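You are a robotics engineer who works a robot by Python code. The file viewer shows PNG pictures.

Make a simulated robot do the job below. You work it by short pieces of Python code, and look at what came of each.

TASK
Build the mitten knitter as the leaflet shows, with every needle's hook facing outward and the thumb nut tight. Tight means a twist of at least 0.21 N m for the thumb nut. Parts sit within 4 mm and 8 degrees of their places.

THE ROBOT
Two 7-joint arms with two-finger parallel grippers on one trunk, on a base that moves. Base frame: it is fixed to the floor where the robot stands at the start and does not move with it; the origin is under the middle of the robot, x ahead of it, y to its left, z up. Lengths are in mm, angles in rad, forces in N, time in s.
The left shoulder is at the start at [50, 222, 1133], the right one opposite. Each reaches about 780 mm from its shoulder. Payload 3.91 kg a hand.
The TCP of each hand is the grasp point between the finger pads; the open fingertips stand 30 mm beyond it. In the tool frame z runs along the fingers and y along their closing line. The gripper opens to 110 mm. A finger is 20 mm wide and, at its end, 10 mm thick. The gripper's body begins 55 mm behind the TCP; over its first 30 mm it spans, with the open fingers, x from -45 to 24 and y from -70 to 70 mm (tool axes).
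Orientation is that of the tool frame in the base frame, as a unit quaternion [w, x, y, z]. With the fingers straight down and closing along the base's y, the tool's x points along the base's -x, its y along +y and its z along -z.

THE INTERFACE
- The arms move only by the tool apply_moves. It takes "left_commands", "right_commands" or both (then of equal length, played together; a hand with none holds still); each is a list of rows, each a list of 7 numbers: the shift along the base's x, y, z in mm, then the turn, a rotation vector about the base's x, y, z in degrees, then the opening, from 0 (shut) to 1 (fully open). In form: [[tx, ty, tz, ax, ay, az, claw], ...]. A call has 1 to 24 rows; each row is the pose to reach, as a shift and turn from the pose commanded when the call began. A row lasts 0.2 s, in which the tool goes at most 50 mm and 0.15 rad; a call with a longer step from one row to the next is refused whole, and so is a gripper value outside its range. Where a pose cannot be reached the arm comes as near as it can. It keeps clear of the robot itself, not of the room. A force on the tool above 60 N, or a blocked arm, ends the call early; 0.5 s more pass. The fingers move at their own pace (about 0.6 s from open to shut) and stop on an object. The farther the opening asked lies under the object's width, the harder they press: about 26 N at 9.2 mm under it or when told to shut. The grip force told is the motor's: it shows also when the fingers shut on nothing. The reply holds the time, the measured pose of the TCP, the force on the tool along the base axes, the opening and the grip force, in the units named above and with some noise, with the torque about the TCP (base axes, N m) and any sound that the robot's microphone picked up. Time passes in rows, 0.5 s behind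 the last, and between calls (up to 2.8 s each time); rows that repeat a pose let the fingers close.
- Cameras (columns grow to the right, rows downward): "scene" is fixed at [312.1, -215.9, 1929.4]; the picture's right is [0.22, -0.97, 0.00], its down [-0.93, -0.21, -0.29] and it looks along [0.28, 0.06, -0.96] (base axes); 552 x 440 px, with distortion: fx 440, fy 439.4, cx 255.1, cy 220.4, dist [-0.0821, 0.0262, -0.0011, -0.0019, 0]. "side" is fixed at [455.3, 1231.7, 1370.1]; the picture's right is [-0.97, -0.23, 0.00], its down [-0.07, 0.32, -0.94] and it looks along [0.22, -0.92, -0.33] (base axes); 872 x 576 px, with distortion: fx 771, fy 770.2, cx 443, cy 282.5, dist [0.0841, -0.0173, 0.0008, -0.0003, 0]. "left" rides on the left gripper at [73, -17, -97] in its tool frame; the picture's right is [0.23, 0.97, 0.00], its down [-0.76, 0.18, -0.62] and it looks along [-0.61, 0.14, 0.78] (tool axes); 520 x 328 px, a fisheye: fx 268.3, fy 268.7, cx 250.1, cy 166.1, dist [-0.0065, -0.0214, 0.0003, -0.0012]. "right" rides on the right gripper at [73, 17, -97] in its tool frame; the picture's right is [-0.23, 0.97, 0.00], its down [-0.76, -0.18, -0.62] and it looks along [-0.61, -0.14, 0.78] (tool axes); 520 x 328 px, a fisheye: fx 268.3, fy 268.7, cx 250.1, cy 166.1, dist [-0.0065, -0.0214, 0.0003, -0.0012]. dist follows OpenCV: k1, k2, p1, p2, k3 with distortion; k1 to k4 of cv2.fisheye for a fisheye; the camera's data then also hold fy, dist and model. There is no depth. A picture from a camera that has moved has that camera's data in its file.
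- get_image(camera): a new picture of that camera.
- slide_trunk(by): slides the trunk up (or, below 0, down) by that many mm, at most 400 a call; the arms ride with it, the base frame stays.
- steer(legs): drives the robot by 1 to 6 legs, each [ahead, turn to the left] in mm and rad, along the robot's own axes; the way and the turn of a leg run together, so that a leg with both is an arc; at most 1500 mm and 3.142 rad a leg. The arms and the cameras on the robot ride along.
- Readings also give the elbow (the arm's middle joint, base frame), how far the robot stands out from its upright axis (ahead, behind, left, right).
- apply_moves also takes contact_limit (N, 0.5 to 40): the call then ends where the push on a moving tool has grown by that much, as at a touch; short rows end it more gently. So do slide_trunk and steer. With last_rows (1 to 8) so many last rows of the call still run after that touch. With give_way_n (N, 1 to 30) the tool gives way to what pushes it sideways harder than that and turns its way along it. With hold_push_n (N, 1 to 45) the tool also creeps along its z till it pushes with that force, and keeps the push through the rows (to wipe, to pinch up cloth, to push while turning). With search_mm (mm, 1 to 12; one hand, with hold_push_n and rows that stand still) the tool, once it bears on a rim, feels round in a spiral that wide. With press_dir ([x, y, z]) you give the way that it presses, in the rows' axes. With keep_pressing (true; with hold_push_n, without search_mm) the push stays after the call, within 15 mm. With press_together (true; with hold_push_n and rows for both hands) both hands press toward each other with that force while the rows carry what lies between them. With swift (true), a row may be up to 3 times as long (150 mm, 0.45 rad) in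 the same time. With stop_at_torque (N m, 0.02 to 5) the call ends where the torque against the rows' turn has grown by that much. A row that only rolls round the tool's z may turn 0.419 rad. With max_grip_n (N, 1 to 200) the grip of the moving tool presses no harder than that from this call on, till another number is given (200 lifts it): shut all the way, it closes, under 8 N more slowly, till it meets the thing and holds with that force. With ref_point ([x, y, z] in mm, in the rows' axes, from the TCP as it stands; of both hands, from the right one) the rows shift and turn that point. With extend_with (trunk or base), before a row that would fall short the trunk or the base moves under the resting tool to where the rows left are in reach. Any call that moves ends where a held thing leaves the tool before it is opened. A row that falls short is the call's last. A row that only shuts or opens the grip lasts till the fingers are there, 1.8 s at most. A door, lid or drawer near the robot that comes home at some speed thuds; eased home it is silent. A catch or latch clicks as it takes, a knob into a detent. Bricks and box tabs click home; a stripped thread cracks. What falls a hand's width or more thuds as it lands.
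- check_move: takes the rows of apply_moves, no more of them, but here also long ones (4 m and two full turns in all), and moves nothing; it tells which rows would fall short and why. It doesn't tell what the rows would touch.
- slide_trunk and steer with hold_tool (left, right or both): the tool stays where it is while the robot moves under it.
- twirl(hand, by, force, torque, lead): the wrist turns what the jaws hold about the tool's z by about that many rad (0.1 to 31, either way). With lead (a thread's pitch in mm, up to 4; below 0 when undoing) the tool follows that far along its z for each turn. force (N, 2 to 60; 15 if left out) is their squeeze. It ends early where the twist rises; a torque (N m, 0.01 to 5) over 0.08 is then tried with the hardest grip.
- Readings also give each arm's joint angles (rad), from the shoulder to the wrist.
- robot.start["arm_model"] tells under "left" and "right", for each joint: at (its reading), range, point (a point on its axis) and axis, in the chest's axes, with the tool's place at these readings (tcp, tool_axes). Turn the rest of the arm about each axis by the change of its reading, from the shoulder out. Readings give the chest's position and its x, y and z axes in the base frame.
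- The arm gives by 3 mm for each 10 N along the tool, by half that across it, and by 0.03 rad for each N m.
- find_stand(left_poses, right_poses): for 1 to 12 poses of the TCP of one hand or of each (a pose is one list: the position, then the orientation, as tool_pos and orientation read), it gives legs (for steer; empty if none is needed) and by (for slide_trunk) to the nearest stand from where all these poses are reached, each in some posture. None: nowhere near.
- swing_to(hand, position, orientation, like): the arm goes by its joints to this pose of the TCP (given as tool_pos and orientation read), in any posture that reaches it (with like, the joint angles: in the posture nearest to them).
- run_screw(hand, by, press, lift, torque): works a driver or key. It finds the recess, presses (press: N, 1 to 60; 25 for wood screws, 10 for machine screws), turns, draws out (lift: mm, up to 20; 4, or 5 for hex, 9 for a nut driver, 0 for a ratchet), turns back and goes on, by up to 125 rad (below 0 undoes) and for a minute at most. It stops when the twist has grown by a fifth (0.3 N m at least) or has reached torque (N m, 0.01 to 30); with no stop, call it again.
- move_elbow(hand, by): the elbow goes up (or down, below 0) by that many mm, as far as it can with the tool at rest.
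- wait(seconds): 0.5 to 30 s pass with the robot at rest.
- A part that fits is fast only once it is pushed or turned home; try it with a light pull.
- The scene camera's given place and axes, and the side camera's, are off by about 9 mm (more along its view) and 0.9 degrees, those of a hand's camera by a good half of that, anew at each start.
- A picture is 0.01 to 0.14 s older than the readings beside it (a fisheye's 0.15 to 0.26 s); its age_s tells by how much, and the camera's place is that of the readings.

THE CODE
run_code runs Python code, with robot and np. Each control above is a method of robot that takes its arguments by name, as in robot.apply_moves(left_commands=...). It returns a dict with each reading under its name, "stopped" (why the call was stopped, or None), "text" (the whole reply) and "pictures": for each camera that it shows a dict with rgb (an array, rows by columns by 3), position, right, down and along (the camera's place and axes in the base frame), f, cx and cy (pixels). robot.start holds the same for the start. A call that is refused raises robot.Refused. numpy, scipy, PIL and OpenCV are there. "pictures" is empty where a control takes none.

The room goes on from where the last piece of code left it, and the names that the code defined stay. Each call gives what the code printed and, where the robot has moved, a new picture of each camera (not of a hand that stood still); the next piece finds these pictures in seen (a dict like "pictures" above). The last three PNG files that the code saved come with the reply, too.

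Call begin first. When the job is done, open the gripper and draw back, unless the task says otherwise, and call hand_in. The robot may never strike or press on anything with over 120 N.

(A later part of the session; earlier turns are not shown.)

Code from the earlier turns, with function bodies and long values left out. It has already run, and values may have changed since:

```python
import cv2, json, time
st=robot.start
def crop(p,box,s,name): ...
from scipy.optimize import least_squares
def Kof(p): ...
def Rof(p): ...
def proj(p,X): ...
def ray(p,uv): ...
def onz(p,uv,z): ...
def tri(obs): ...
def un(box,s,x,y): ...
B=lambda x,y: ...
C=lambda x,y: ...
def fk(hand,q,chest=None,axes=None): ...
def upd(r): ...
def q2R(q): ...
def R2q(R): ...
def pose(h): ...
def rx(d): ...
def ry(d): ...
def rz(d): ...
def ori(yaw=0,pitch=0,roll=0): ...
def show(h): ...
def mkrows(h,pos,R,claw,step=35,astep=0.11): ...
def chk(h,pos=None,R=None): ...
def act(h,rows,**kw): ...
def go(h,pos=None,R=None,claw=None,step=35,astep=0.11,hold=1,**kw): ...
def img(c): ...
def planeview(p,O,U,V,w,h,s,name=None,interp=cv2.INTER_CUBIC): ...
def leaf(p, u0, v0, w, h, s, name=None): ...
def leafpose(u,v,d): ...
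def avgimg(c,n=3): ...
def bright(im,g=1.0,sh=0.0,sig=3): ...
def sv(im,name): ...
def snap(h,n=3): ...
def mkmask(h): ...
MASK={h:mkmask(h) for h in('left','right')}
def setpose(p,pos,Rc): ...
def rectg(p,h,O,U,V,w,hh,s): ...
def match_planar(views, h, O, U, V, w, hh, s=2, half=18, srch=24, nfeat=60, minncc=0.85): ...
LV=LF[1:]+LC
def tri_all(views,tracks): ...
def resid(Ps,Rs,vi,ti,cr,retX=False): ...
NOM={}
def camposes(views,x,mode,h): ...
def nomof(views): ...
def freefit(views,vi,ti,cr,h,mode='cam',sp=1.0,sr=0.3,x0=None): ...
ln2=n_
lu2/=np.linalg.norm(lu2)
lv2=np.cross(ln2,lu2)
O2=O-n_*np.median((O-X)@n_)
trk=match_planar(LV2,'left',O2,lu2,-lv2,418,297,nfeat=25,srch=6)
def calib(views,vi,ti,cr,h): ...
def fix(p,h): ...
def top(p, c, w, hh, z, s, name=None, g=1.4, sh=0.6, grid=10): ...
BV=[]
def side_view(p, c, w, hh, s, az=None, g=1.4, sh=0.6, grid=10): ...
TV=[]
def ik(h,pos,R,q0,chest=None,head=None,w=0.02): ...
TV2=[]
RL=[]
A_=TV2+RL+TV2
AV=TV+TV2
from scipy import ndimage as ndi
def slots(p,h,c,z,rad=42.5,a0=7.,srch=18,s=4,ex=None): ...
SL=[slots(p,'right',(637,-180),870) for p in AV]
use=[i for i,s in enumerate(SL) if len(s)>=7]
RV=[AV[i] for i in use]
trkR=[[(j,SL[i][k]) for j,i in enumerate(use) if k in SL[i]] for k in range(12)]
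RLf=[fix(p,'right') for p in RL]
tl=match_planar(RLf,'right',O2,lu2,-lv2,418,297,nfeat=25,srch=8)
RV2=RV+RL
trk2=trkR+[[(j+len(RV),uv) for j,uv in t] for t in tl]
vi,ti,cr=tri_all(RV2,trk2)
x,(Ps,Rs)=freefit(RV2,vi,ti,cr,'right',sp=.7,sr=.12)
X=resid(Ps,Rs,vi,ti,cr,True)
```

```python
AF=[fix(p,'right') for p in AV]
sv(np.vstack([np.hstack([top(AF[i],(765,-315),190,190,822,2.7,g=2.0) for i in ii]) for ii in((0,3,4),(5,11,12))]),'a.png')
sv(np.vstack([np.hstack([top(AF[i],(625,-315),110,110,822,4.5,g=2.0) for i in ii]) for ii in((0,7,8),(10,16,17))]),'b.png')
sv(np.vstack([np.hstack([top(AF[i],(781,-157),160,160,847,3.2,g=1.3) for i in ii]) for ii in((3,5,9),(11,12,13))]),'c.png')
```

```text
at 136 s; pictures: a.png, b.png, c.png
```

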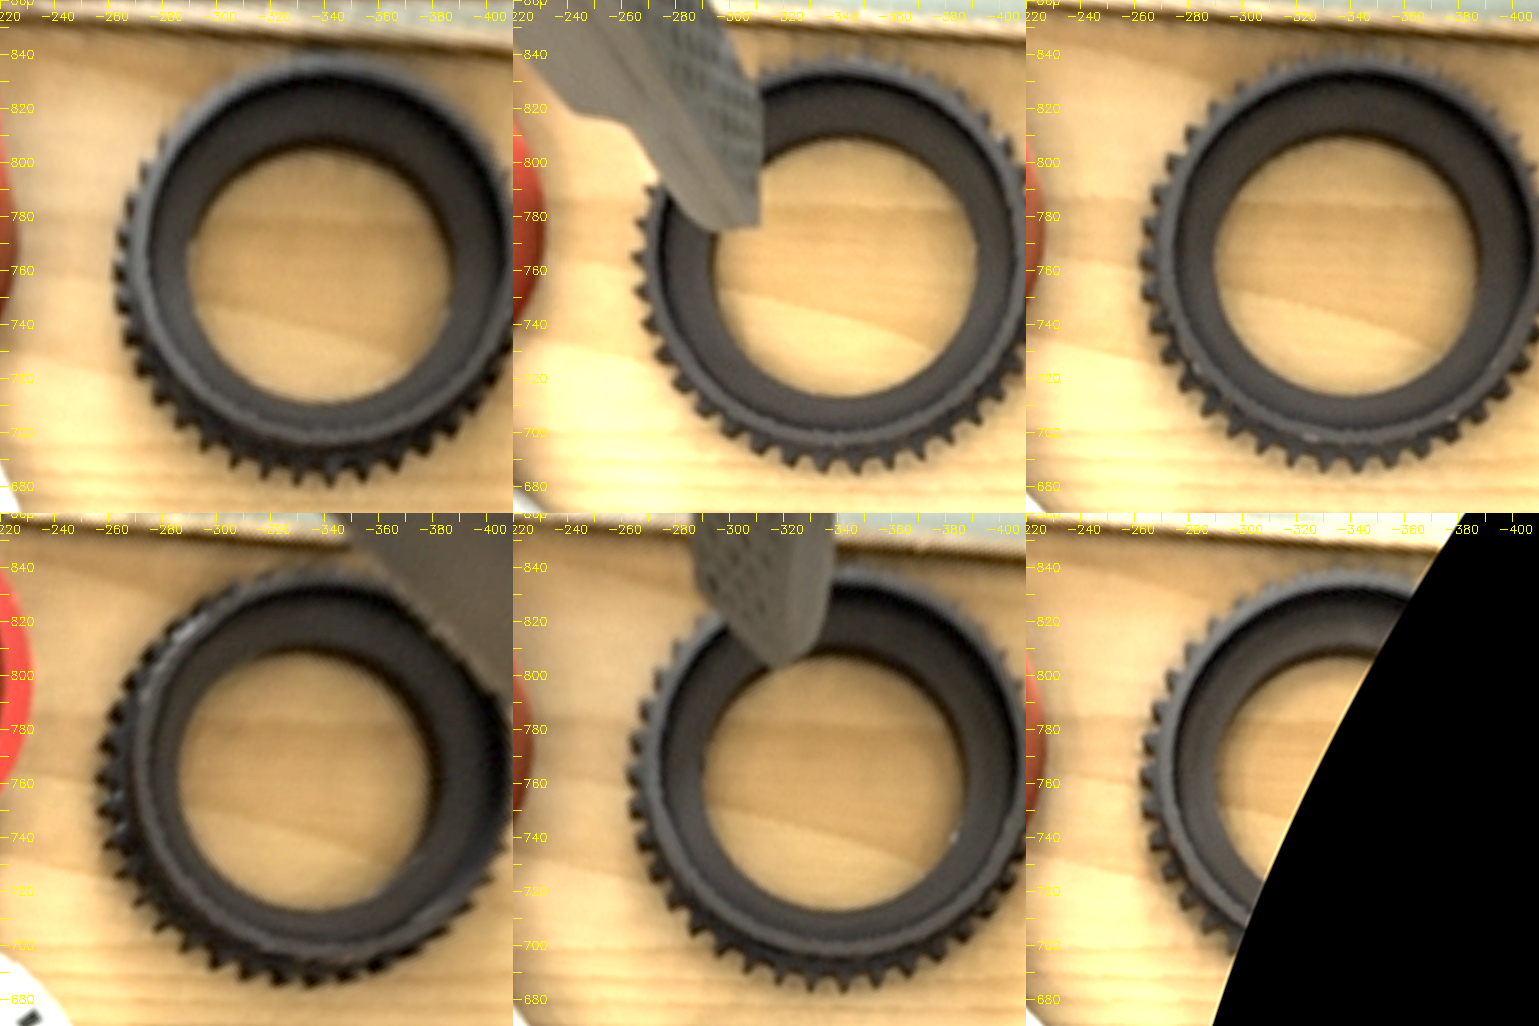

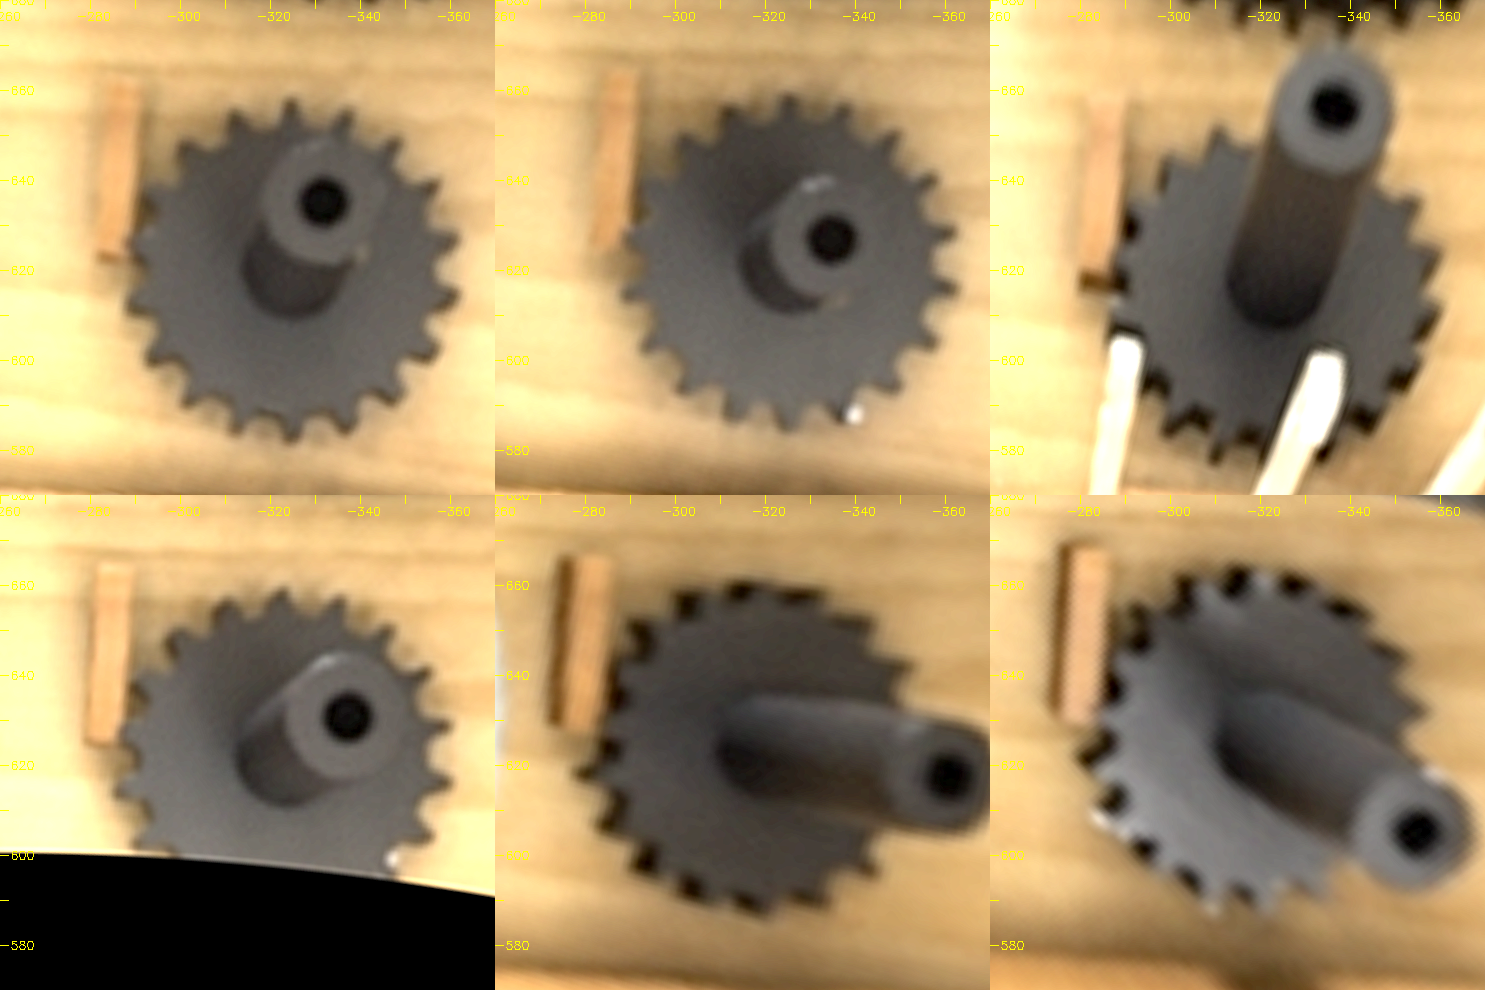

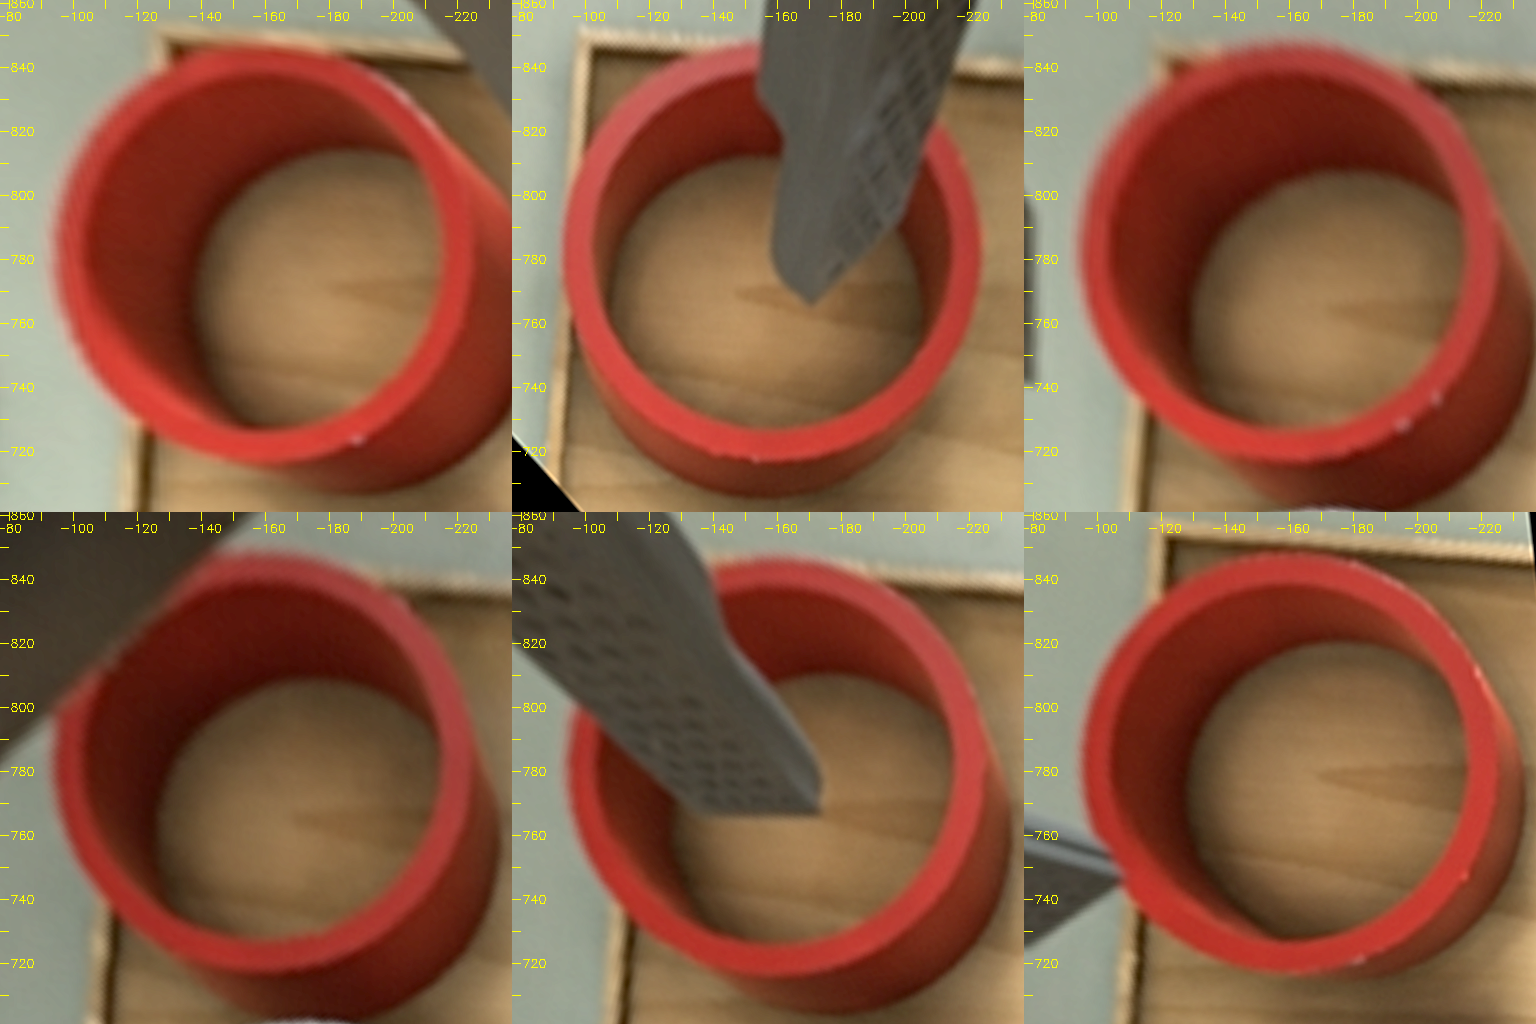

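```python
def chan(p,kind):
    f=p['rgb'].astype(np.float32)
    if kind=='g': return f.mean(2)
    if kind=='red': return f[...,0]-f[...,1]
    if kind=='r': return f[...,0]
    if kind=='b': return f[...,2]
    if kind=='gr': return f[...,1]
    if kind=='rb': return f[...,0]-f[...,2]
def circ(c,r,z,n=72):
    a=np.arange(n)*2*np.pi/n; N=np.stack([np.cos(a),np.sin(a),0*a],1); return np.array([c[0],c[1],z])+r*N,N
def facing(p,X,N):
    d=p['position']-X; d/=np.linalg.norm(d,axis=1)[:,None]; return (d*N).sum(1)
def efit(views,model,x0,ranges=(4,2.5,1.5),free=None,minc=4,draw=None,verbose=True,mask=True):
    # model(x,p)-> list of (X,N,polarity,channel,valid)
    x=np.array(x0,float); free=np.arange(len(x)) if free is None else np.array(free)
    for rg in ranges:
        obs=[]
        for p in views:
            o=[]
            for X,N,pol,ch,val in model(x,p):
                u=proj(p,X); Tn=np.cross([0,0,1.],N) if not isinstance(N,tuple) else N[1]; Nn=N if not isinstance(N,tuple) else N[0]
                t=proj(p,X+0.2*Tn)-u; n=np.stack([t[:,1],-t[:,0]],1); n/=np.linalg.norm(n,axis=1)[:,None]+1e-12
                n*=np.sign(((proj(p,X+0.2*Nn)-u)*n).sum(1))[:,None]
                ss=np.arange(-rg-.5,rg+.51,.25); pts=(u[:,None]+ss[None,:,None]*n[:,None]).astype(np.float32)
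                I=cv2.remap(cv2.GaussianBlur(chan(p,ch),(0,0),0.5),pts[...,0],pts[...,1],cv2.INTER_CUBIC)
                g=(I[:,4:]-I[:,:-4]); g=np.abs(g) if pol==0 else g*pol; s2=ss[2:-2]; k=g.argmax(1); ok=val&(k>0)&(k<g.shape[1]-1)&(g.max(1)>minc)
                if mask and 'h' in p: ok&=cv2.remap(p.get('mask',MASK[p['h']]),pts[...,0],pts[...,1],cv2.INTER_NEAREST).min(1)>0
                k=np.clip(k,1,g.shape[1]-2); ar=np.arange(len(k)); a,b,c=g[ar,k-1],g[ar,k],g[ar,k+1]
                off=s2[k]+.25*np.clip(.5*(a-c)/(a-2*b+c-1e-9),-1,1)
                o.append((ok,u+off[:,None]*n,n))
            obs.append(o)
        def f(y):
            xx=x.copy(); xx[free]=y; out=[]
            for p,o in zip(views,obs):
                for m,(ok,e,n) in zip(model(xx,p),o): out.append(((proj(p,m[0])-e)*n).sum(1)[ok])
            return np.concatenate(out)
        s=least_squares(f,x[free],loss='cauchy',f_scale=0.4); x[free]=s.x
    if verbose: print('fit',x,'n',len(s.fun),'med',round(float(np.median(abs(s.fun))),2))
    if draw:
        ims=[]
        for p,o in list(zip(views,obs))[:6]:
            ms=model(x,p); U=np.vstack([proj(p,m[0]) for m in ms]); c=(U.min(0)+U.max(0))/2; hw=max((U.max(0)-U.min(0)).max()/2+6,12); sc_=250/hw
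            M=np.array([[sc_,0,250-c[0]*sc_],[0,sc_,250-c[1]*sc_]]); im=bright(cv2.warpAffine(p['rgb'],M,(500,500),flags=cv2.INTER_CUBIC),1.4)
            for m,(ok,e,n) in zip(ms,o):
                for q,k in zip(proj(p,m[0])[m[4]],ok[m[4]]): cv2.circle(im,tuple(np.round(M@np.r_[q,1]).astype(int).tolist()),1,(0,255,0) if k else (255,0,255),-1)
            ims.append(im)
        while len(ims)%3 and len(ims)>3: ims.append(ims[0]*0)
        sv(np.vstack([np.hstack(ims[i:i+3]) for i in range(0,len(ims),3)]),draw)
    return x
def m_gear(x,p):
    X,N=circ(x,x[2],x[3]); X2,N2=circ(x,x[2],x[4]); X3,N3=circ(x,x[5],x[6])
    return [(X,N,-1,'r',facing(p,X,N)>0.05),(X2,N2,-1,'r',facing(p,X2,N2)<-0.05),(X3,N3,1,'g',facing(p,X3,N3)<-0.2)]
xg=efit([AF[i] for i in(0,3,4,5,11,13,6,9,2,10,8)],m_gear,[765,-340,51,816,806,67,824],draw='a.png')
def m_red(x,p):
    X,N=circ(x,x[2],x[4]); X2,N2=circ(x,x[3],x[4]); X3,N3=circ(x,x[3],x[5]);X4,N4=circ(x,x[2],x[5])
    return [(X,N,-1,'red',facing(p,X,N)<-0.05),(X2,N2,1,'red',facing(p,X2,N2)>0.05),(X3,N3,-1,'gr',facing(p,X3,N3)<-0.2),(X4,N4,1,'gr',facing(p,X4,N4)>0.1)]
xr=efit([AF[i] for i in(3,5,9,11,12,13,4,14,15,16)],m_red,[782,-159.5,65.5,56,846,806],draw='b.png')
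def m_pin(x,p):
    X,N=circ(x,x[2],x[3],24); X2,N2=circ(x,x[4],x[3],36)
    return [(X,N,1,'g',np.ones(24,bool))]
def T2(i,c,w,z,s,u,v):
    return (AF[i],proj(AF[i],[c[0]+w/2-v/s,c[1]+w/2-u/s,z])[0])
X,e=tri([T2(0,(625,-315),110,822,4.5,323,201),T2(7,(625,-315),110,822,4.5,832-495,240),T2(8,(625,-315),110,822,4.5,1334-990,106),T2(16,(625,-315),110,822,4.5,948-495,777-495),T2(17,(625,-315),110,822,4.5,1416-990,832-495)]); print(X,e)
xp=efit([AF[i] for i in(0,7,8,10,16,17,1,2,9)],m_pin,[X[0],X[1],5,X[2],12],ranges=(2,1.5),free=[0,1,2,3],draw='c.png')
```

```text
fit [ 766.59 -340.52   50.65  814.47  806.25   66.78  822.74] n 860 med 0.27
fit [ 783.56 -158.33   66.47   56.27  844.67  807.37] n 984 med 0.31
[ 622.56 -325.88  857.92] [0.15, 1.03, 0.66, 0.12, 0.48]
fit [ 622.58 -325.89    4.72  857.72   12.  ] n 216 med 0.33
at 136 s; pictures: a.png, b.png, c.png
```

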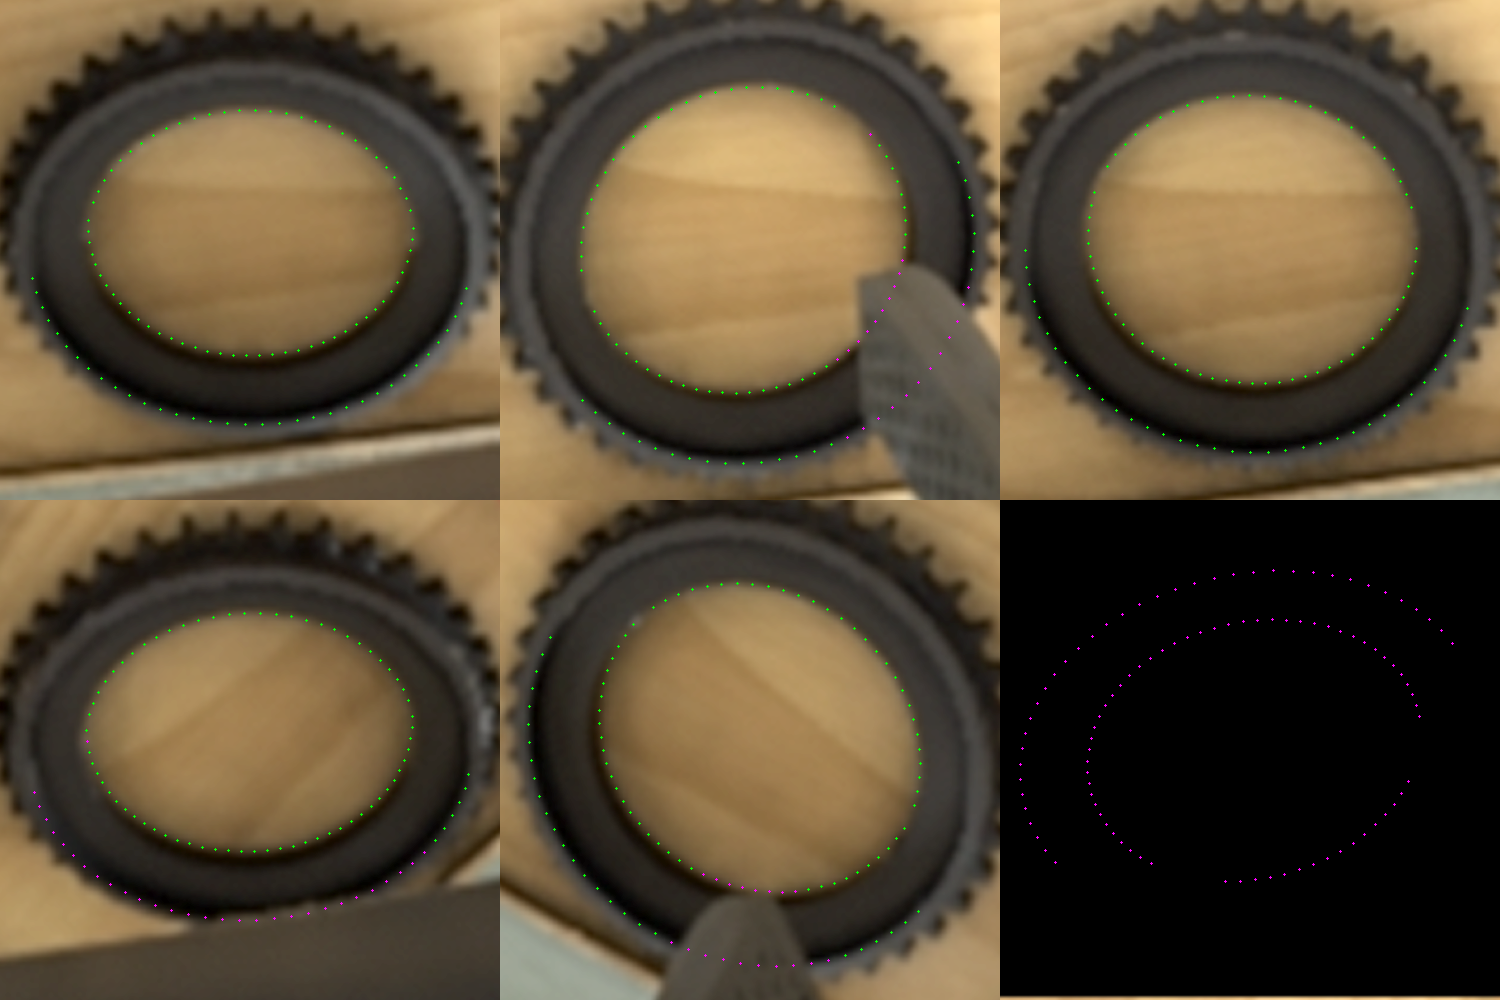

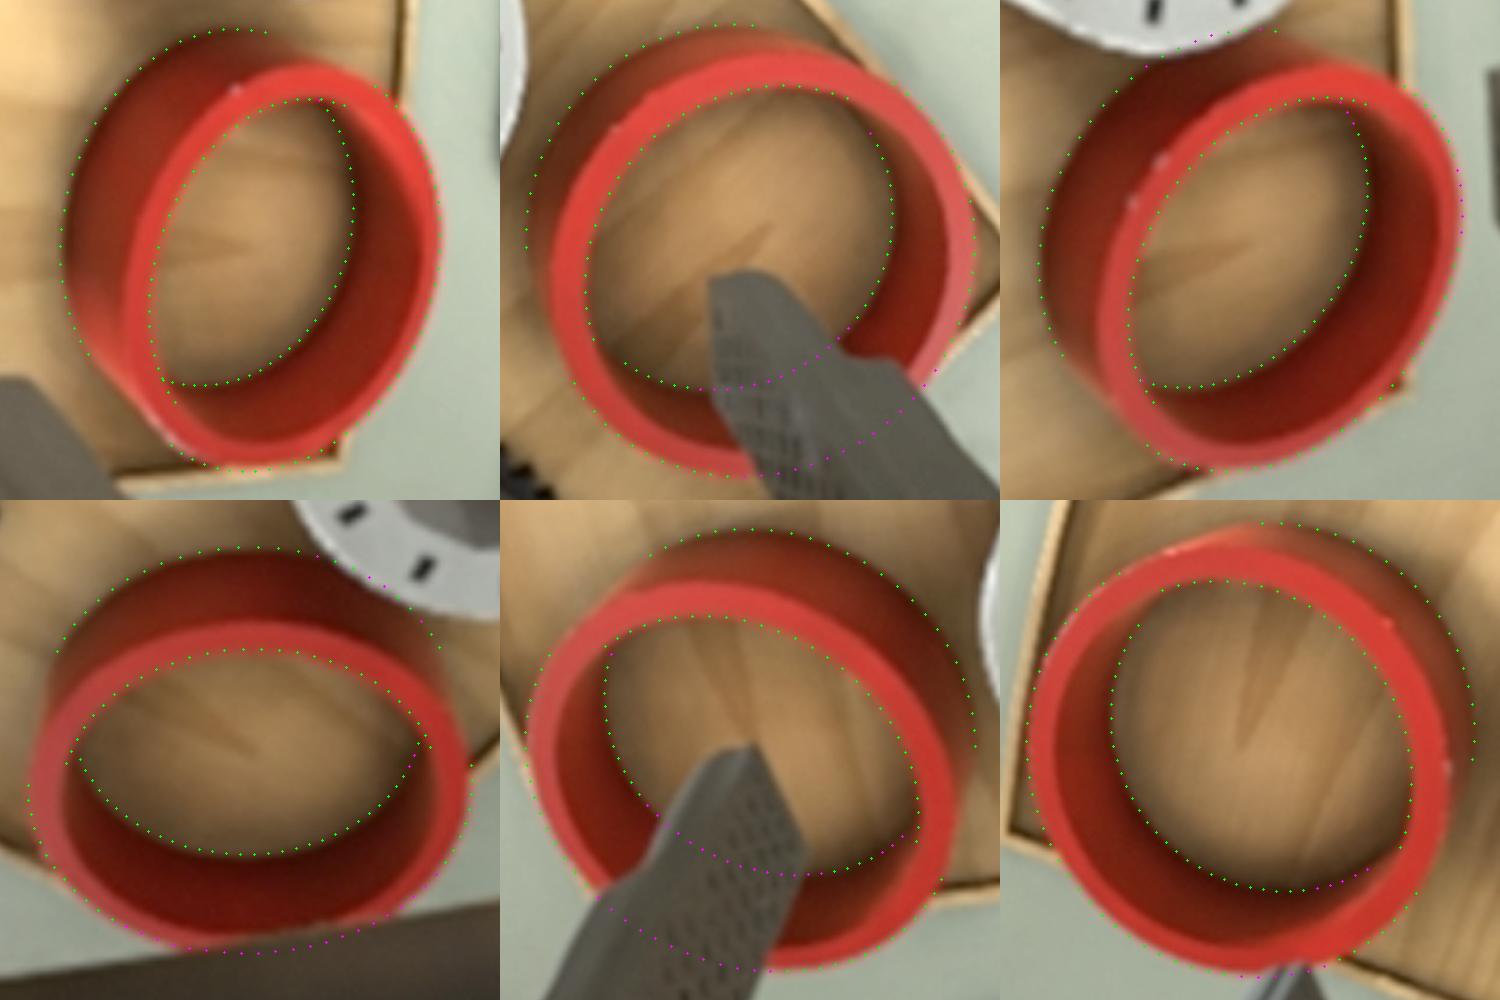

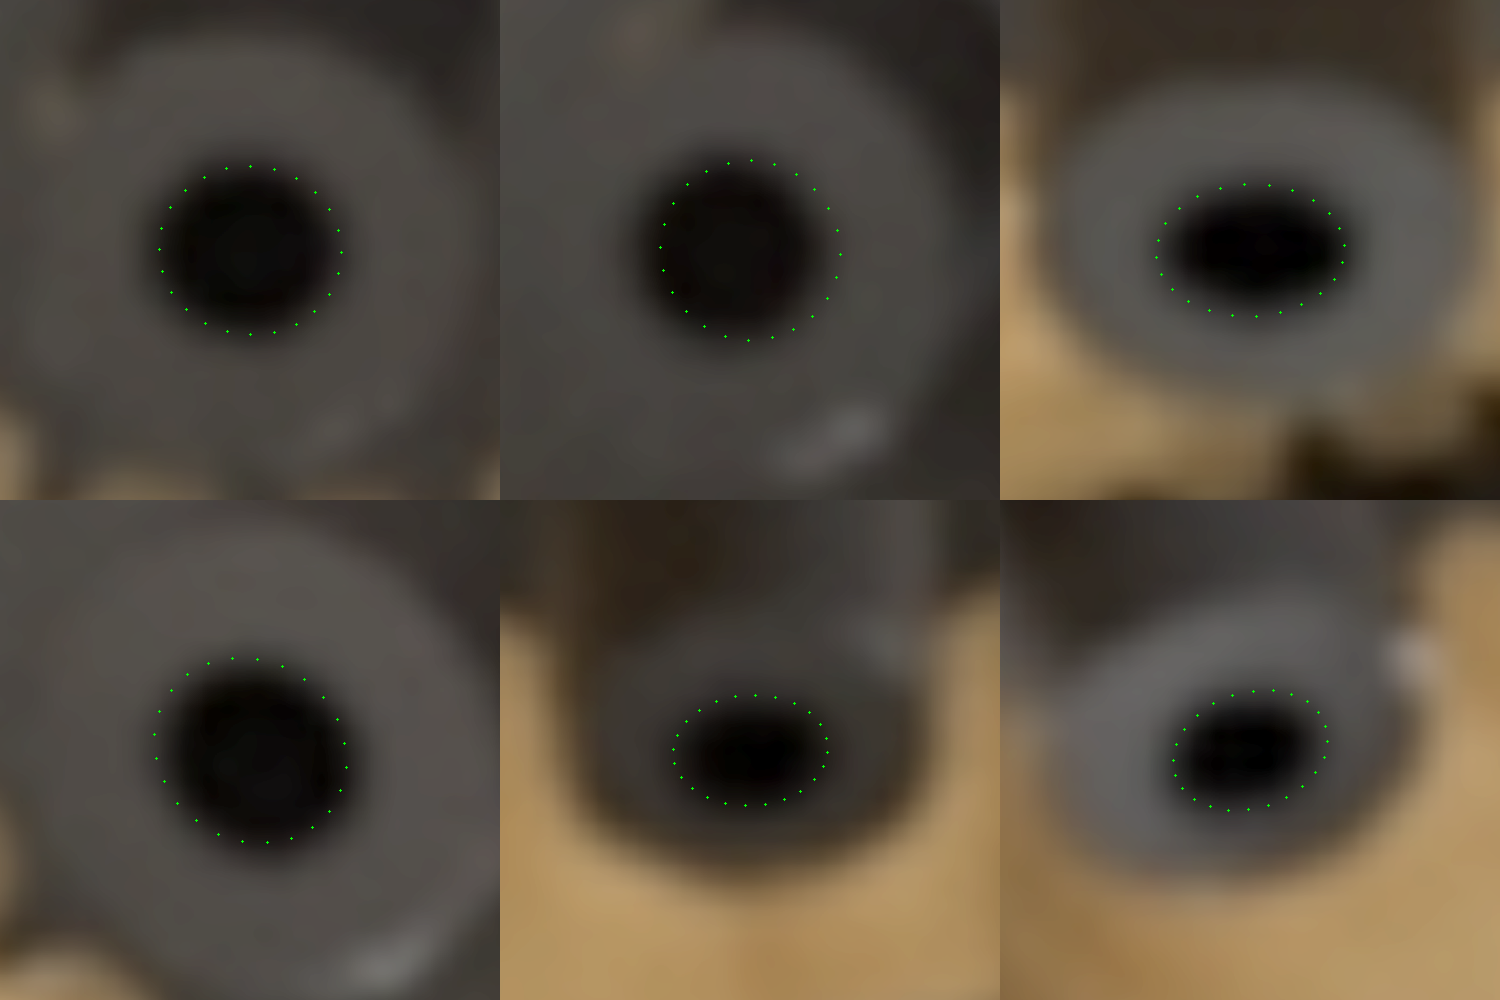

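```python
def poly(c,R,z,a0,n=12,per=4):
    X=[];N=[]
    for k in range(n):
        a=np.radians(a0+360/n*k); b=np.radians(a0+360/n*(k+1)); A=R*np.array([np.cos(a),np.sin(a)]); B_=R*np.array([np.cos(b),np.sin(b)])
        for t in np.linspace(.2,.8,per): X.append(np.r_[np.array(c[:2])+A*(1-t)+B_*t,z]); N.append([np.cos((a+b)/2),np.sin((a+b)/2),0])
    return np.array(X),np.array(N)
def m_hub(x,p):
    X,N=poly(x,x[2],x[3],x[4]); X2,N2=poly(x,x[5],x[6],x[4])
    return [(X,N,-1,'r',facing(p,X,N)<-0.1),(X2,N2,0,'r',facing(p,X2,N2)>0.25)]
BVr=BV+[fix(robot.start['pictures']['left']|{'tool':(np.array(st['left_tool_pos']),q2R(st['left_orientation']))},'left')]+[AF[1],AF[14]]
xh=efit(BVr,m_hub,[691,156,35,848,-4,36,826],ranges=(2.5,1.5),draw='a.png')
def rect(c,a,b,z,yaw,n=20,m=0.08):
    R=rz(yaw); X=[];N=[]
    for d,e,h1,h2 in(((1,0),(0,1),a,b),((-1,0),(0,1),a,b),((0,1),(1,0),b,a),((0,-1),(1,0),b,a)):
        for t in np.linspace(-1+2*m,1-2*m,n): X.append(np.array([c[0],c[1],z])+R@np.r_[np.array(d)*h1+np.array(e)*h2*t,0]); N.append(R@np.r_[d,0])
    return np.array(X),np.array(N)
def m_plate(x,p):
    X,N=rect(x,x[2],x[3],x[4],x[5]); X2,N2=rect(x,x[2],x[3],x[6],x[5])
    return [(X,N,1,'r',facing(p,X,N)<0.0),(X2,N2,1,'r',facing(p,X2,N2)>0.05)]
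xpl=efit(BVr,m_plate,[689,120,85,127,815,-4,803],draw='b.png')
def m_ped(x,p):
    X,N=circ(x,x[2],x[3]); X2,N2=circ(x,x[2],x[4])
    return [(X,N,-1,'gr',facing(p,X,N)>0.25),(X2,N2,1,'gr',facing(p,X2,N2)>0.25)]
xpd=efit(BVr,m_ped,[xh[0],xh[1],50,825,815],free=[2,3,4],ranges=(2.5,1.5),minc=2,draw='c.png')
```

```text
fit [690.81 155.64  33.67 849.83  -4.63  35.57 824.96] n 184 med 0.34
fit [687.76 120.37  87.36 129.92 813.55  -4.16 804.96] n 398 med 0.3
fit [690.81 155.64  48.99 822.51 814.31] n 187 med 0.31
at 136 s; pictures: a.png, b.png, c.png
```

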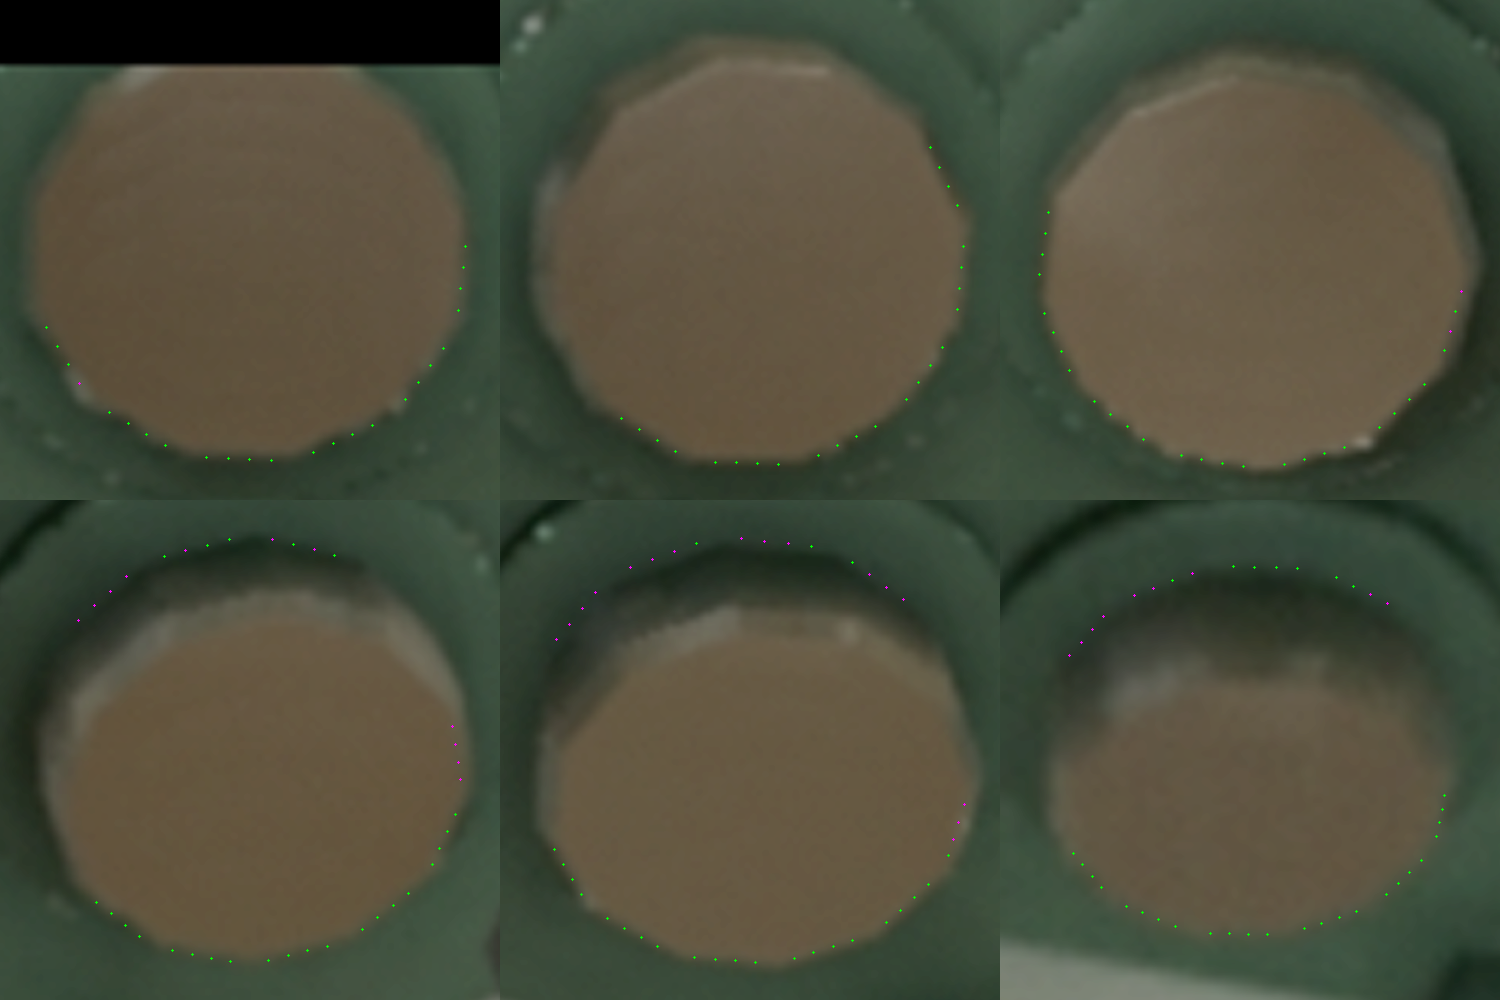

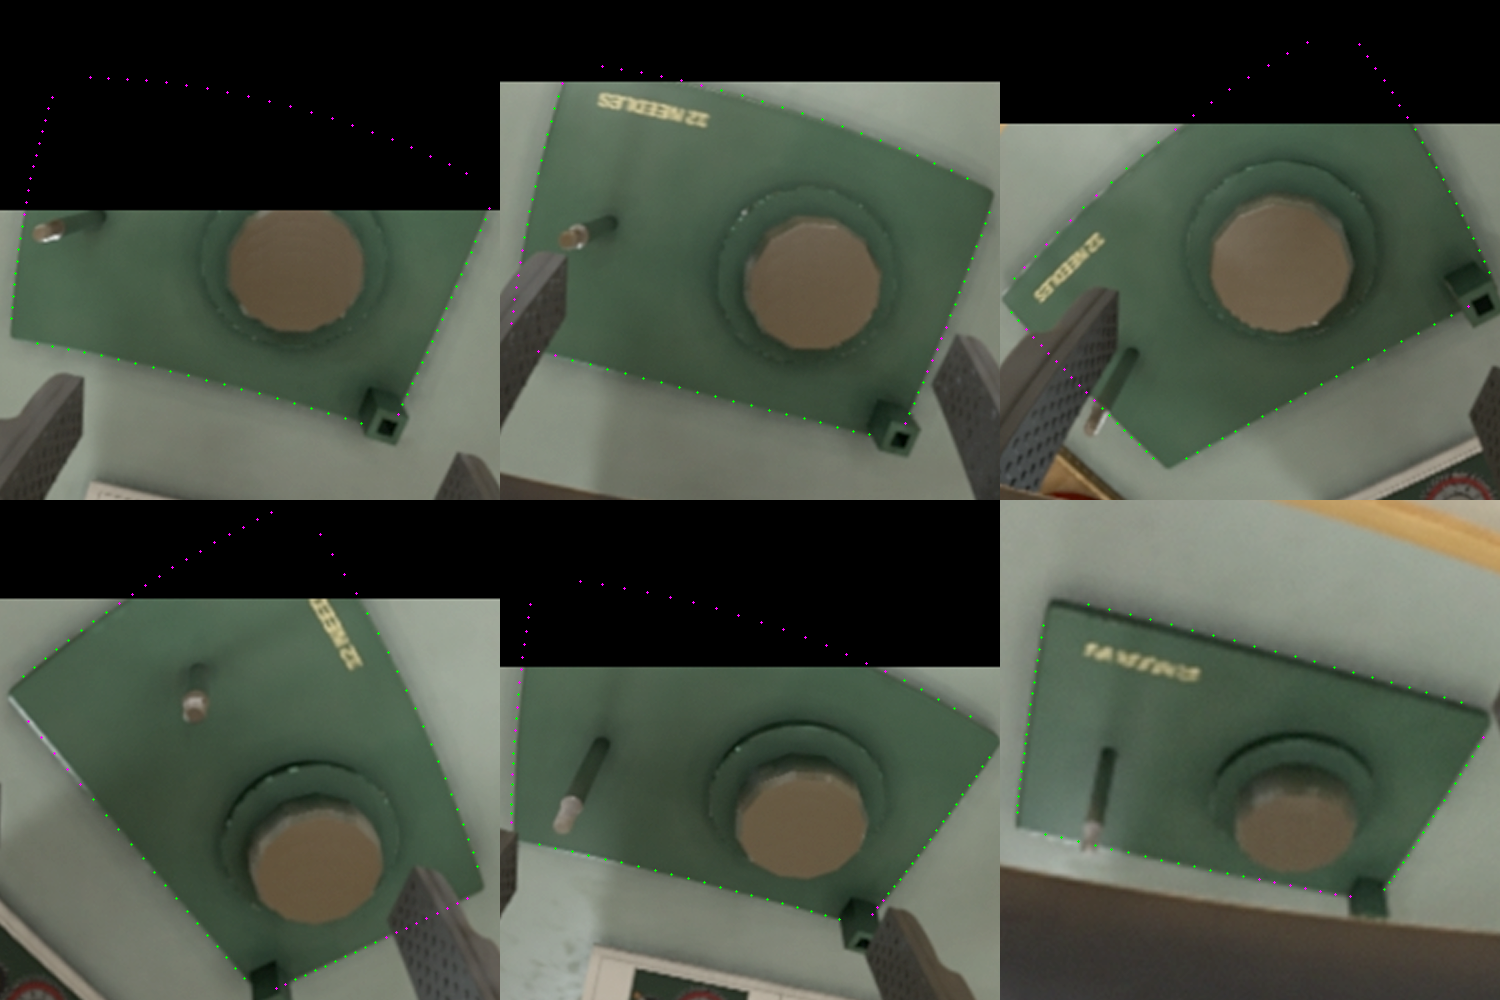

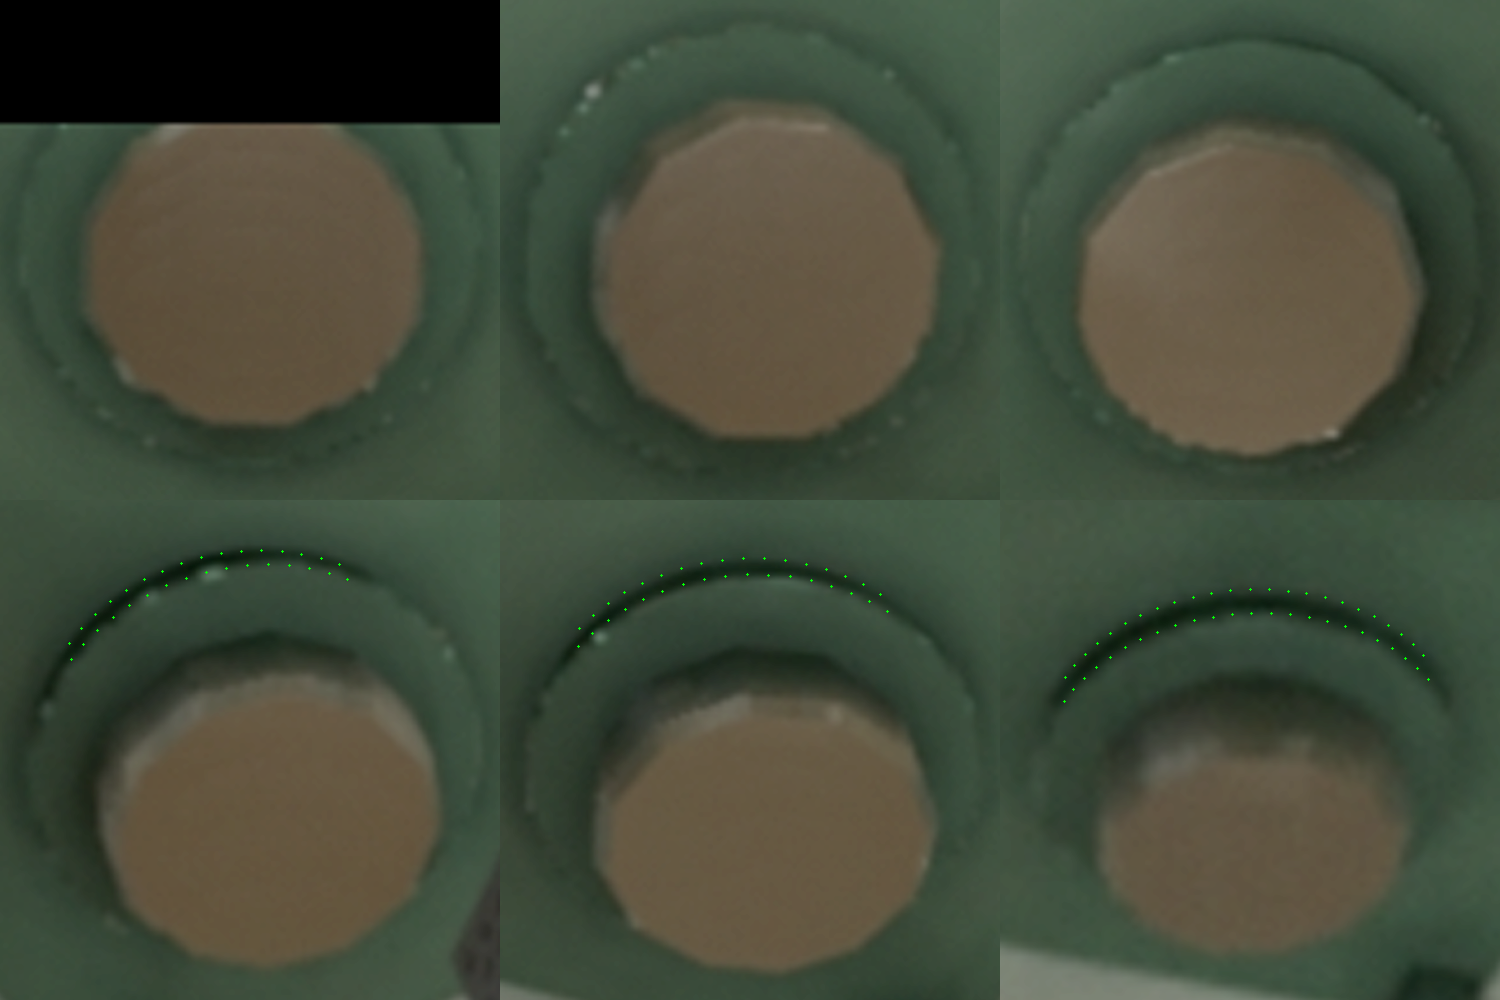

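```python
x,(Ps,Rs)=freefit(LV,*tri_all(LV,trk),'left',sp=.7,sr=.12)
LV2=[setpose(p,a,b) for p,a,b in zip(LV,Ps,Rs)]
im=planeview(LV2[0],O2+lu2*270-lv2*215,lu2,-lv2,125,85,12)
sv(bright(im,1.7,1.0,8),'a.png')
def phase(p,c,z,r0,r1,ns,ch='g',valid=None,h=None):
    a=np.arange(720)*np.pi/360; rr=np.linspace(r0,r1,6)
    X=np.array([c[0],c[1],z])+rr[:,None,None]*np.stack([np.cos(a),np.sin(a),0*a],1)[None]
    uv=proj(p,X.reshape(-1,3)).reshape(6,720,2).astype(np.float32)
    I=cv2.remap(chan(p,ch),uv[...,0],uv[...,1],cv2.INTER_CUBIC).mean(0)
    w=(cv2.remap(p.get('mask',MASK[p['h']]),uv[...,0],uv[...,1],cv2.INTER_NEAREST).min(0)>0)*1.
    if valid is not None: w=w*valid(np.degrees(a))
    out=[]
    for n in ns:
        J=I-ndi.uniform_filter1d(I,int(round(720/n)),mode='wrap'); zc=(-J*w*np.exp(1j*n*a)).sum()/max(w.sum(),1)
        out.append((n,round(abs(zc),1),round(np.degrees(np.angle(zc))/n,2)))
    return out
for i in(3,4,0,11): print(phase(AF[i],xg,812,74,78,[38,39,40,41,42],'r'))
for i in(0,7,10): print(phase(AF[i],xp,813,35,39,[18,19,20,21],'r'))
```

```text
[(38, np.float64(6.3), np.float64(3.04)), (39, np.float64(4.3), np.float64(-1.31)), (40, np.float64(0.2), np.float64(-3.91)), (41, np.float64(0.5), np.float64(1.23)), (42, np.float64(0.9), np.float64(4.25))]
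[(38, np.float64(5.6), np.float64(3.36)), (39, np.float64(2.8), np.float64(-1.86)), (40, np.float64(0.3), np.float64(4.25)), (41, np.float64(0.4), np.float64(-3.38)), (42, np.float64(0.5), np.float64(-0.94))]
[(38, np.float64(2.3), np.float64(3.73)), (39, np.float64(2.4), np.float64(-1.77)), (40, np.float64(0.8), np.float64(1.62)), (41, np.float64(0.3), np.float64(-3.36)), (42, np.float64(0.2), np.float64(-3.22))]
[(38, np.float64(4.6), np.float64(3.18)), (39, np.float64(2.9), np.float64(-2.05)), (40, np.float64(0.6), np.float64(0.92)), (41, np.float64(0.2), np.float64(-1.83)), (42, np.float64(0.2), np.float64(3.46))]
[(18, np.float64(8.5), np.float64(0.63)), (19, np.float64(2.8), np.float64(-6.85)), (20, np.float64(1.0), np.float64(-0.96)), (21, np.float64(0.6), np.float64(1.4))]
[(18, np.float64(6.3), np.float64(0.56)), (19, np.float64(3.2), np.float64(-5.97)), (20, np.float64(0.9), np.float64(-7.59)), (21, np.float64(1.0), np.float64(5.05))]
[(18, np.float64(8.4), np.float64(1.72)), (19, np.float64(2.9), np.float64(-1.15)), (20, np.float64(2.3), np.float64(-7.89)), (21, np.float64(0.4), np.float64(3.16))]
at 136 s; pictures: a.png
```

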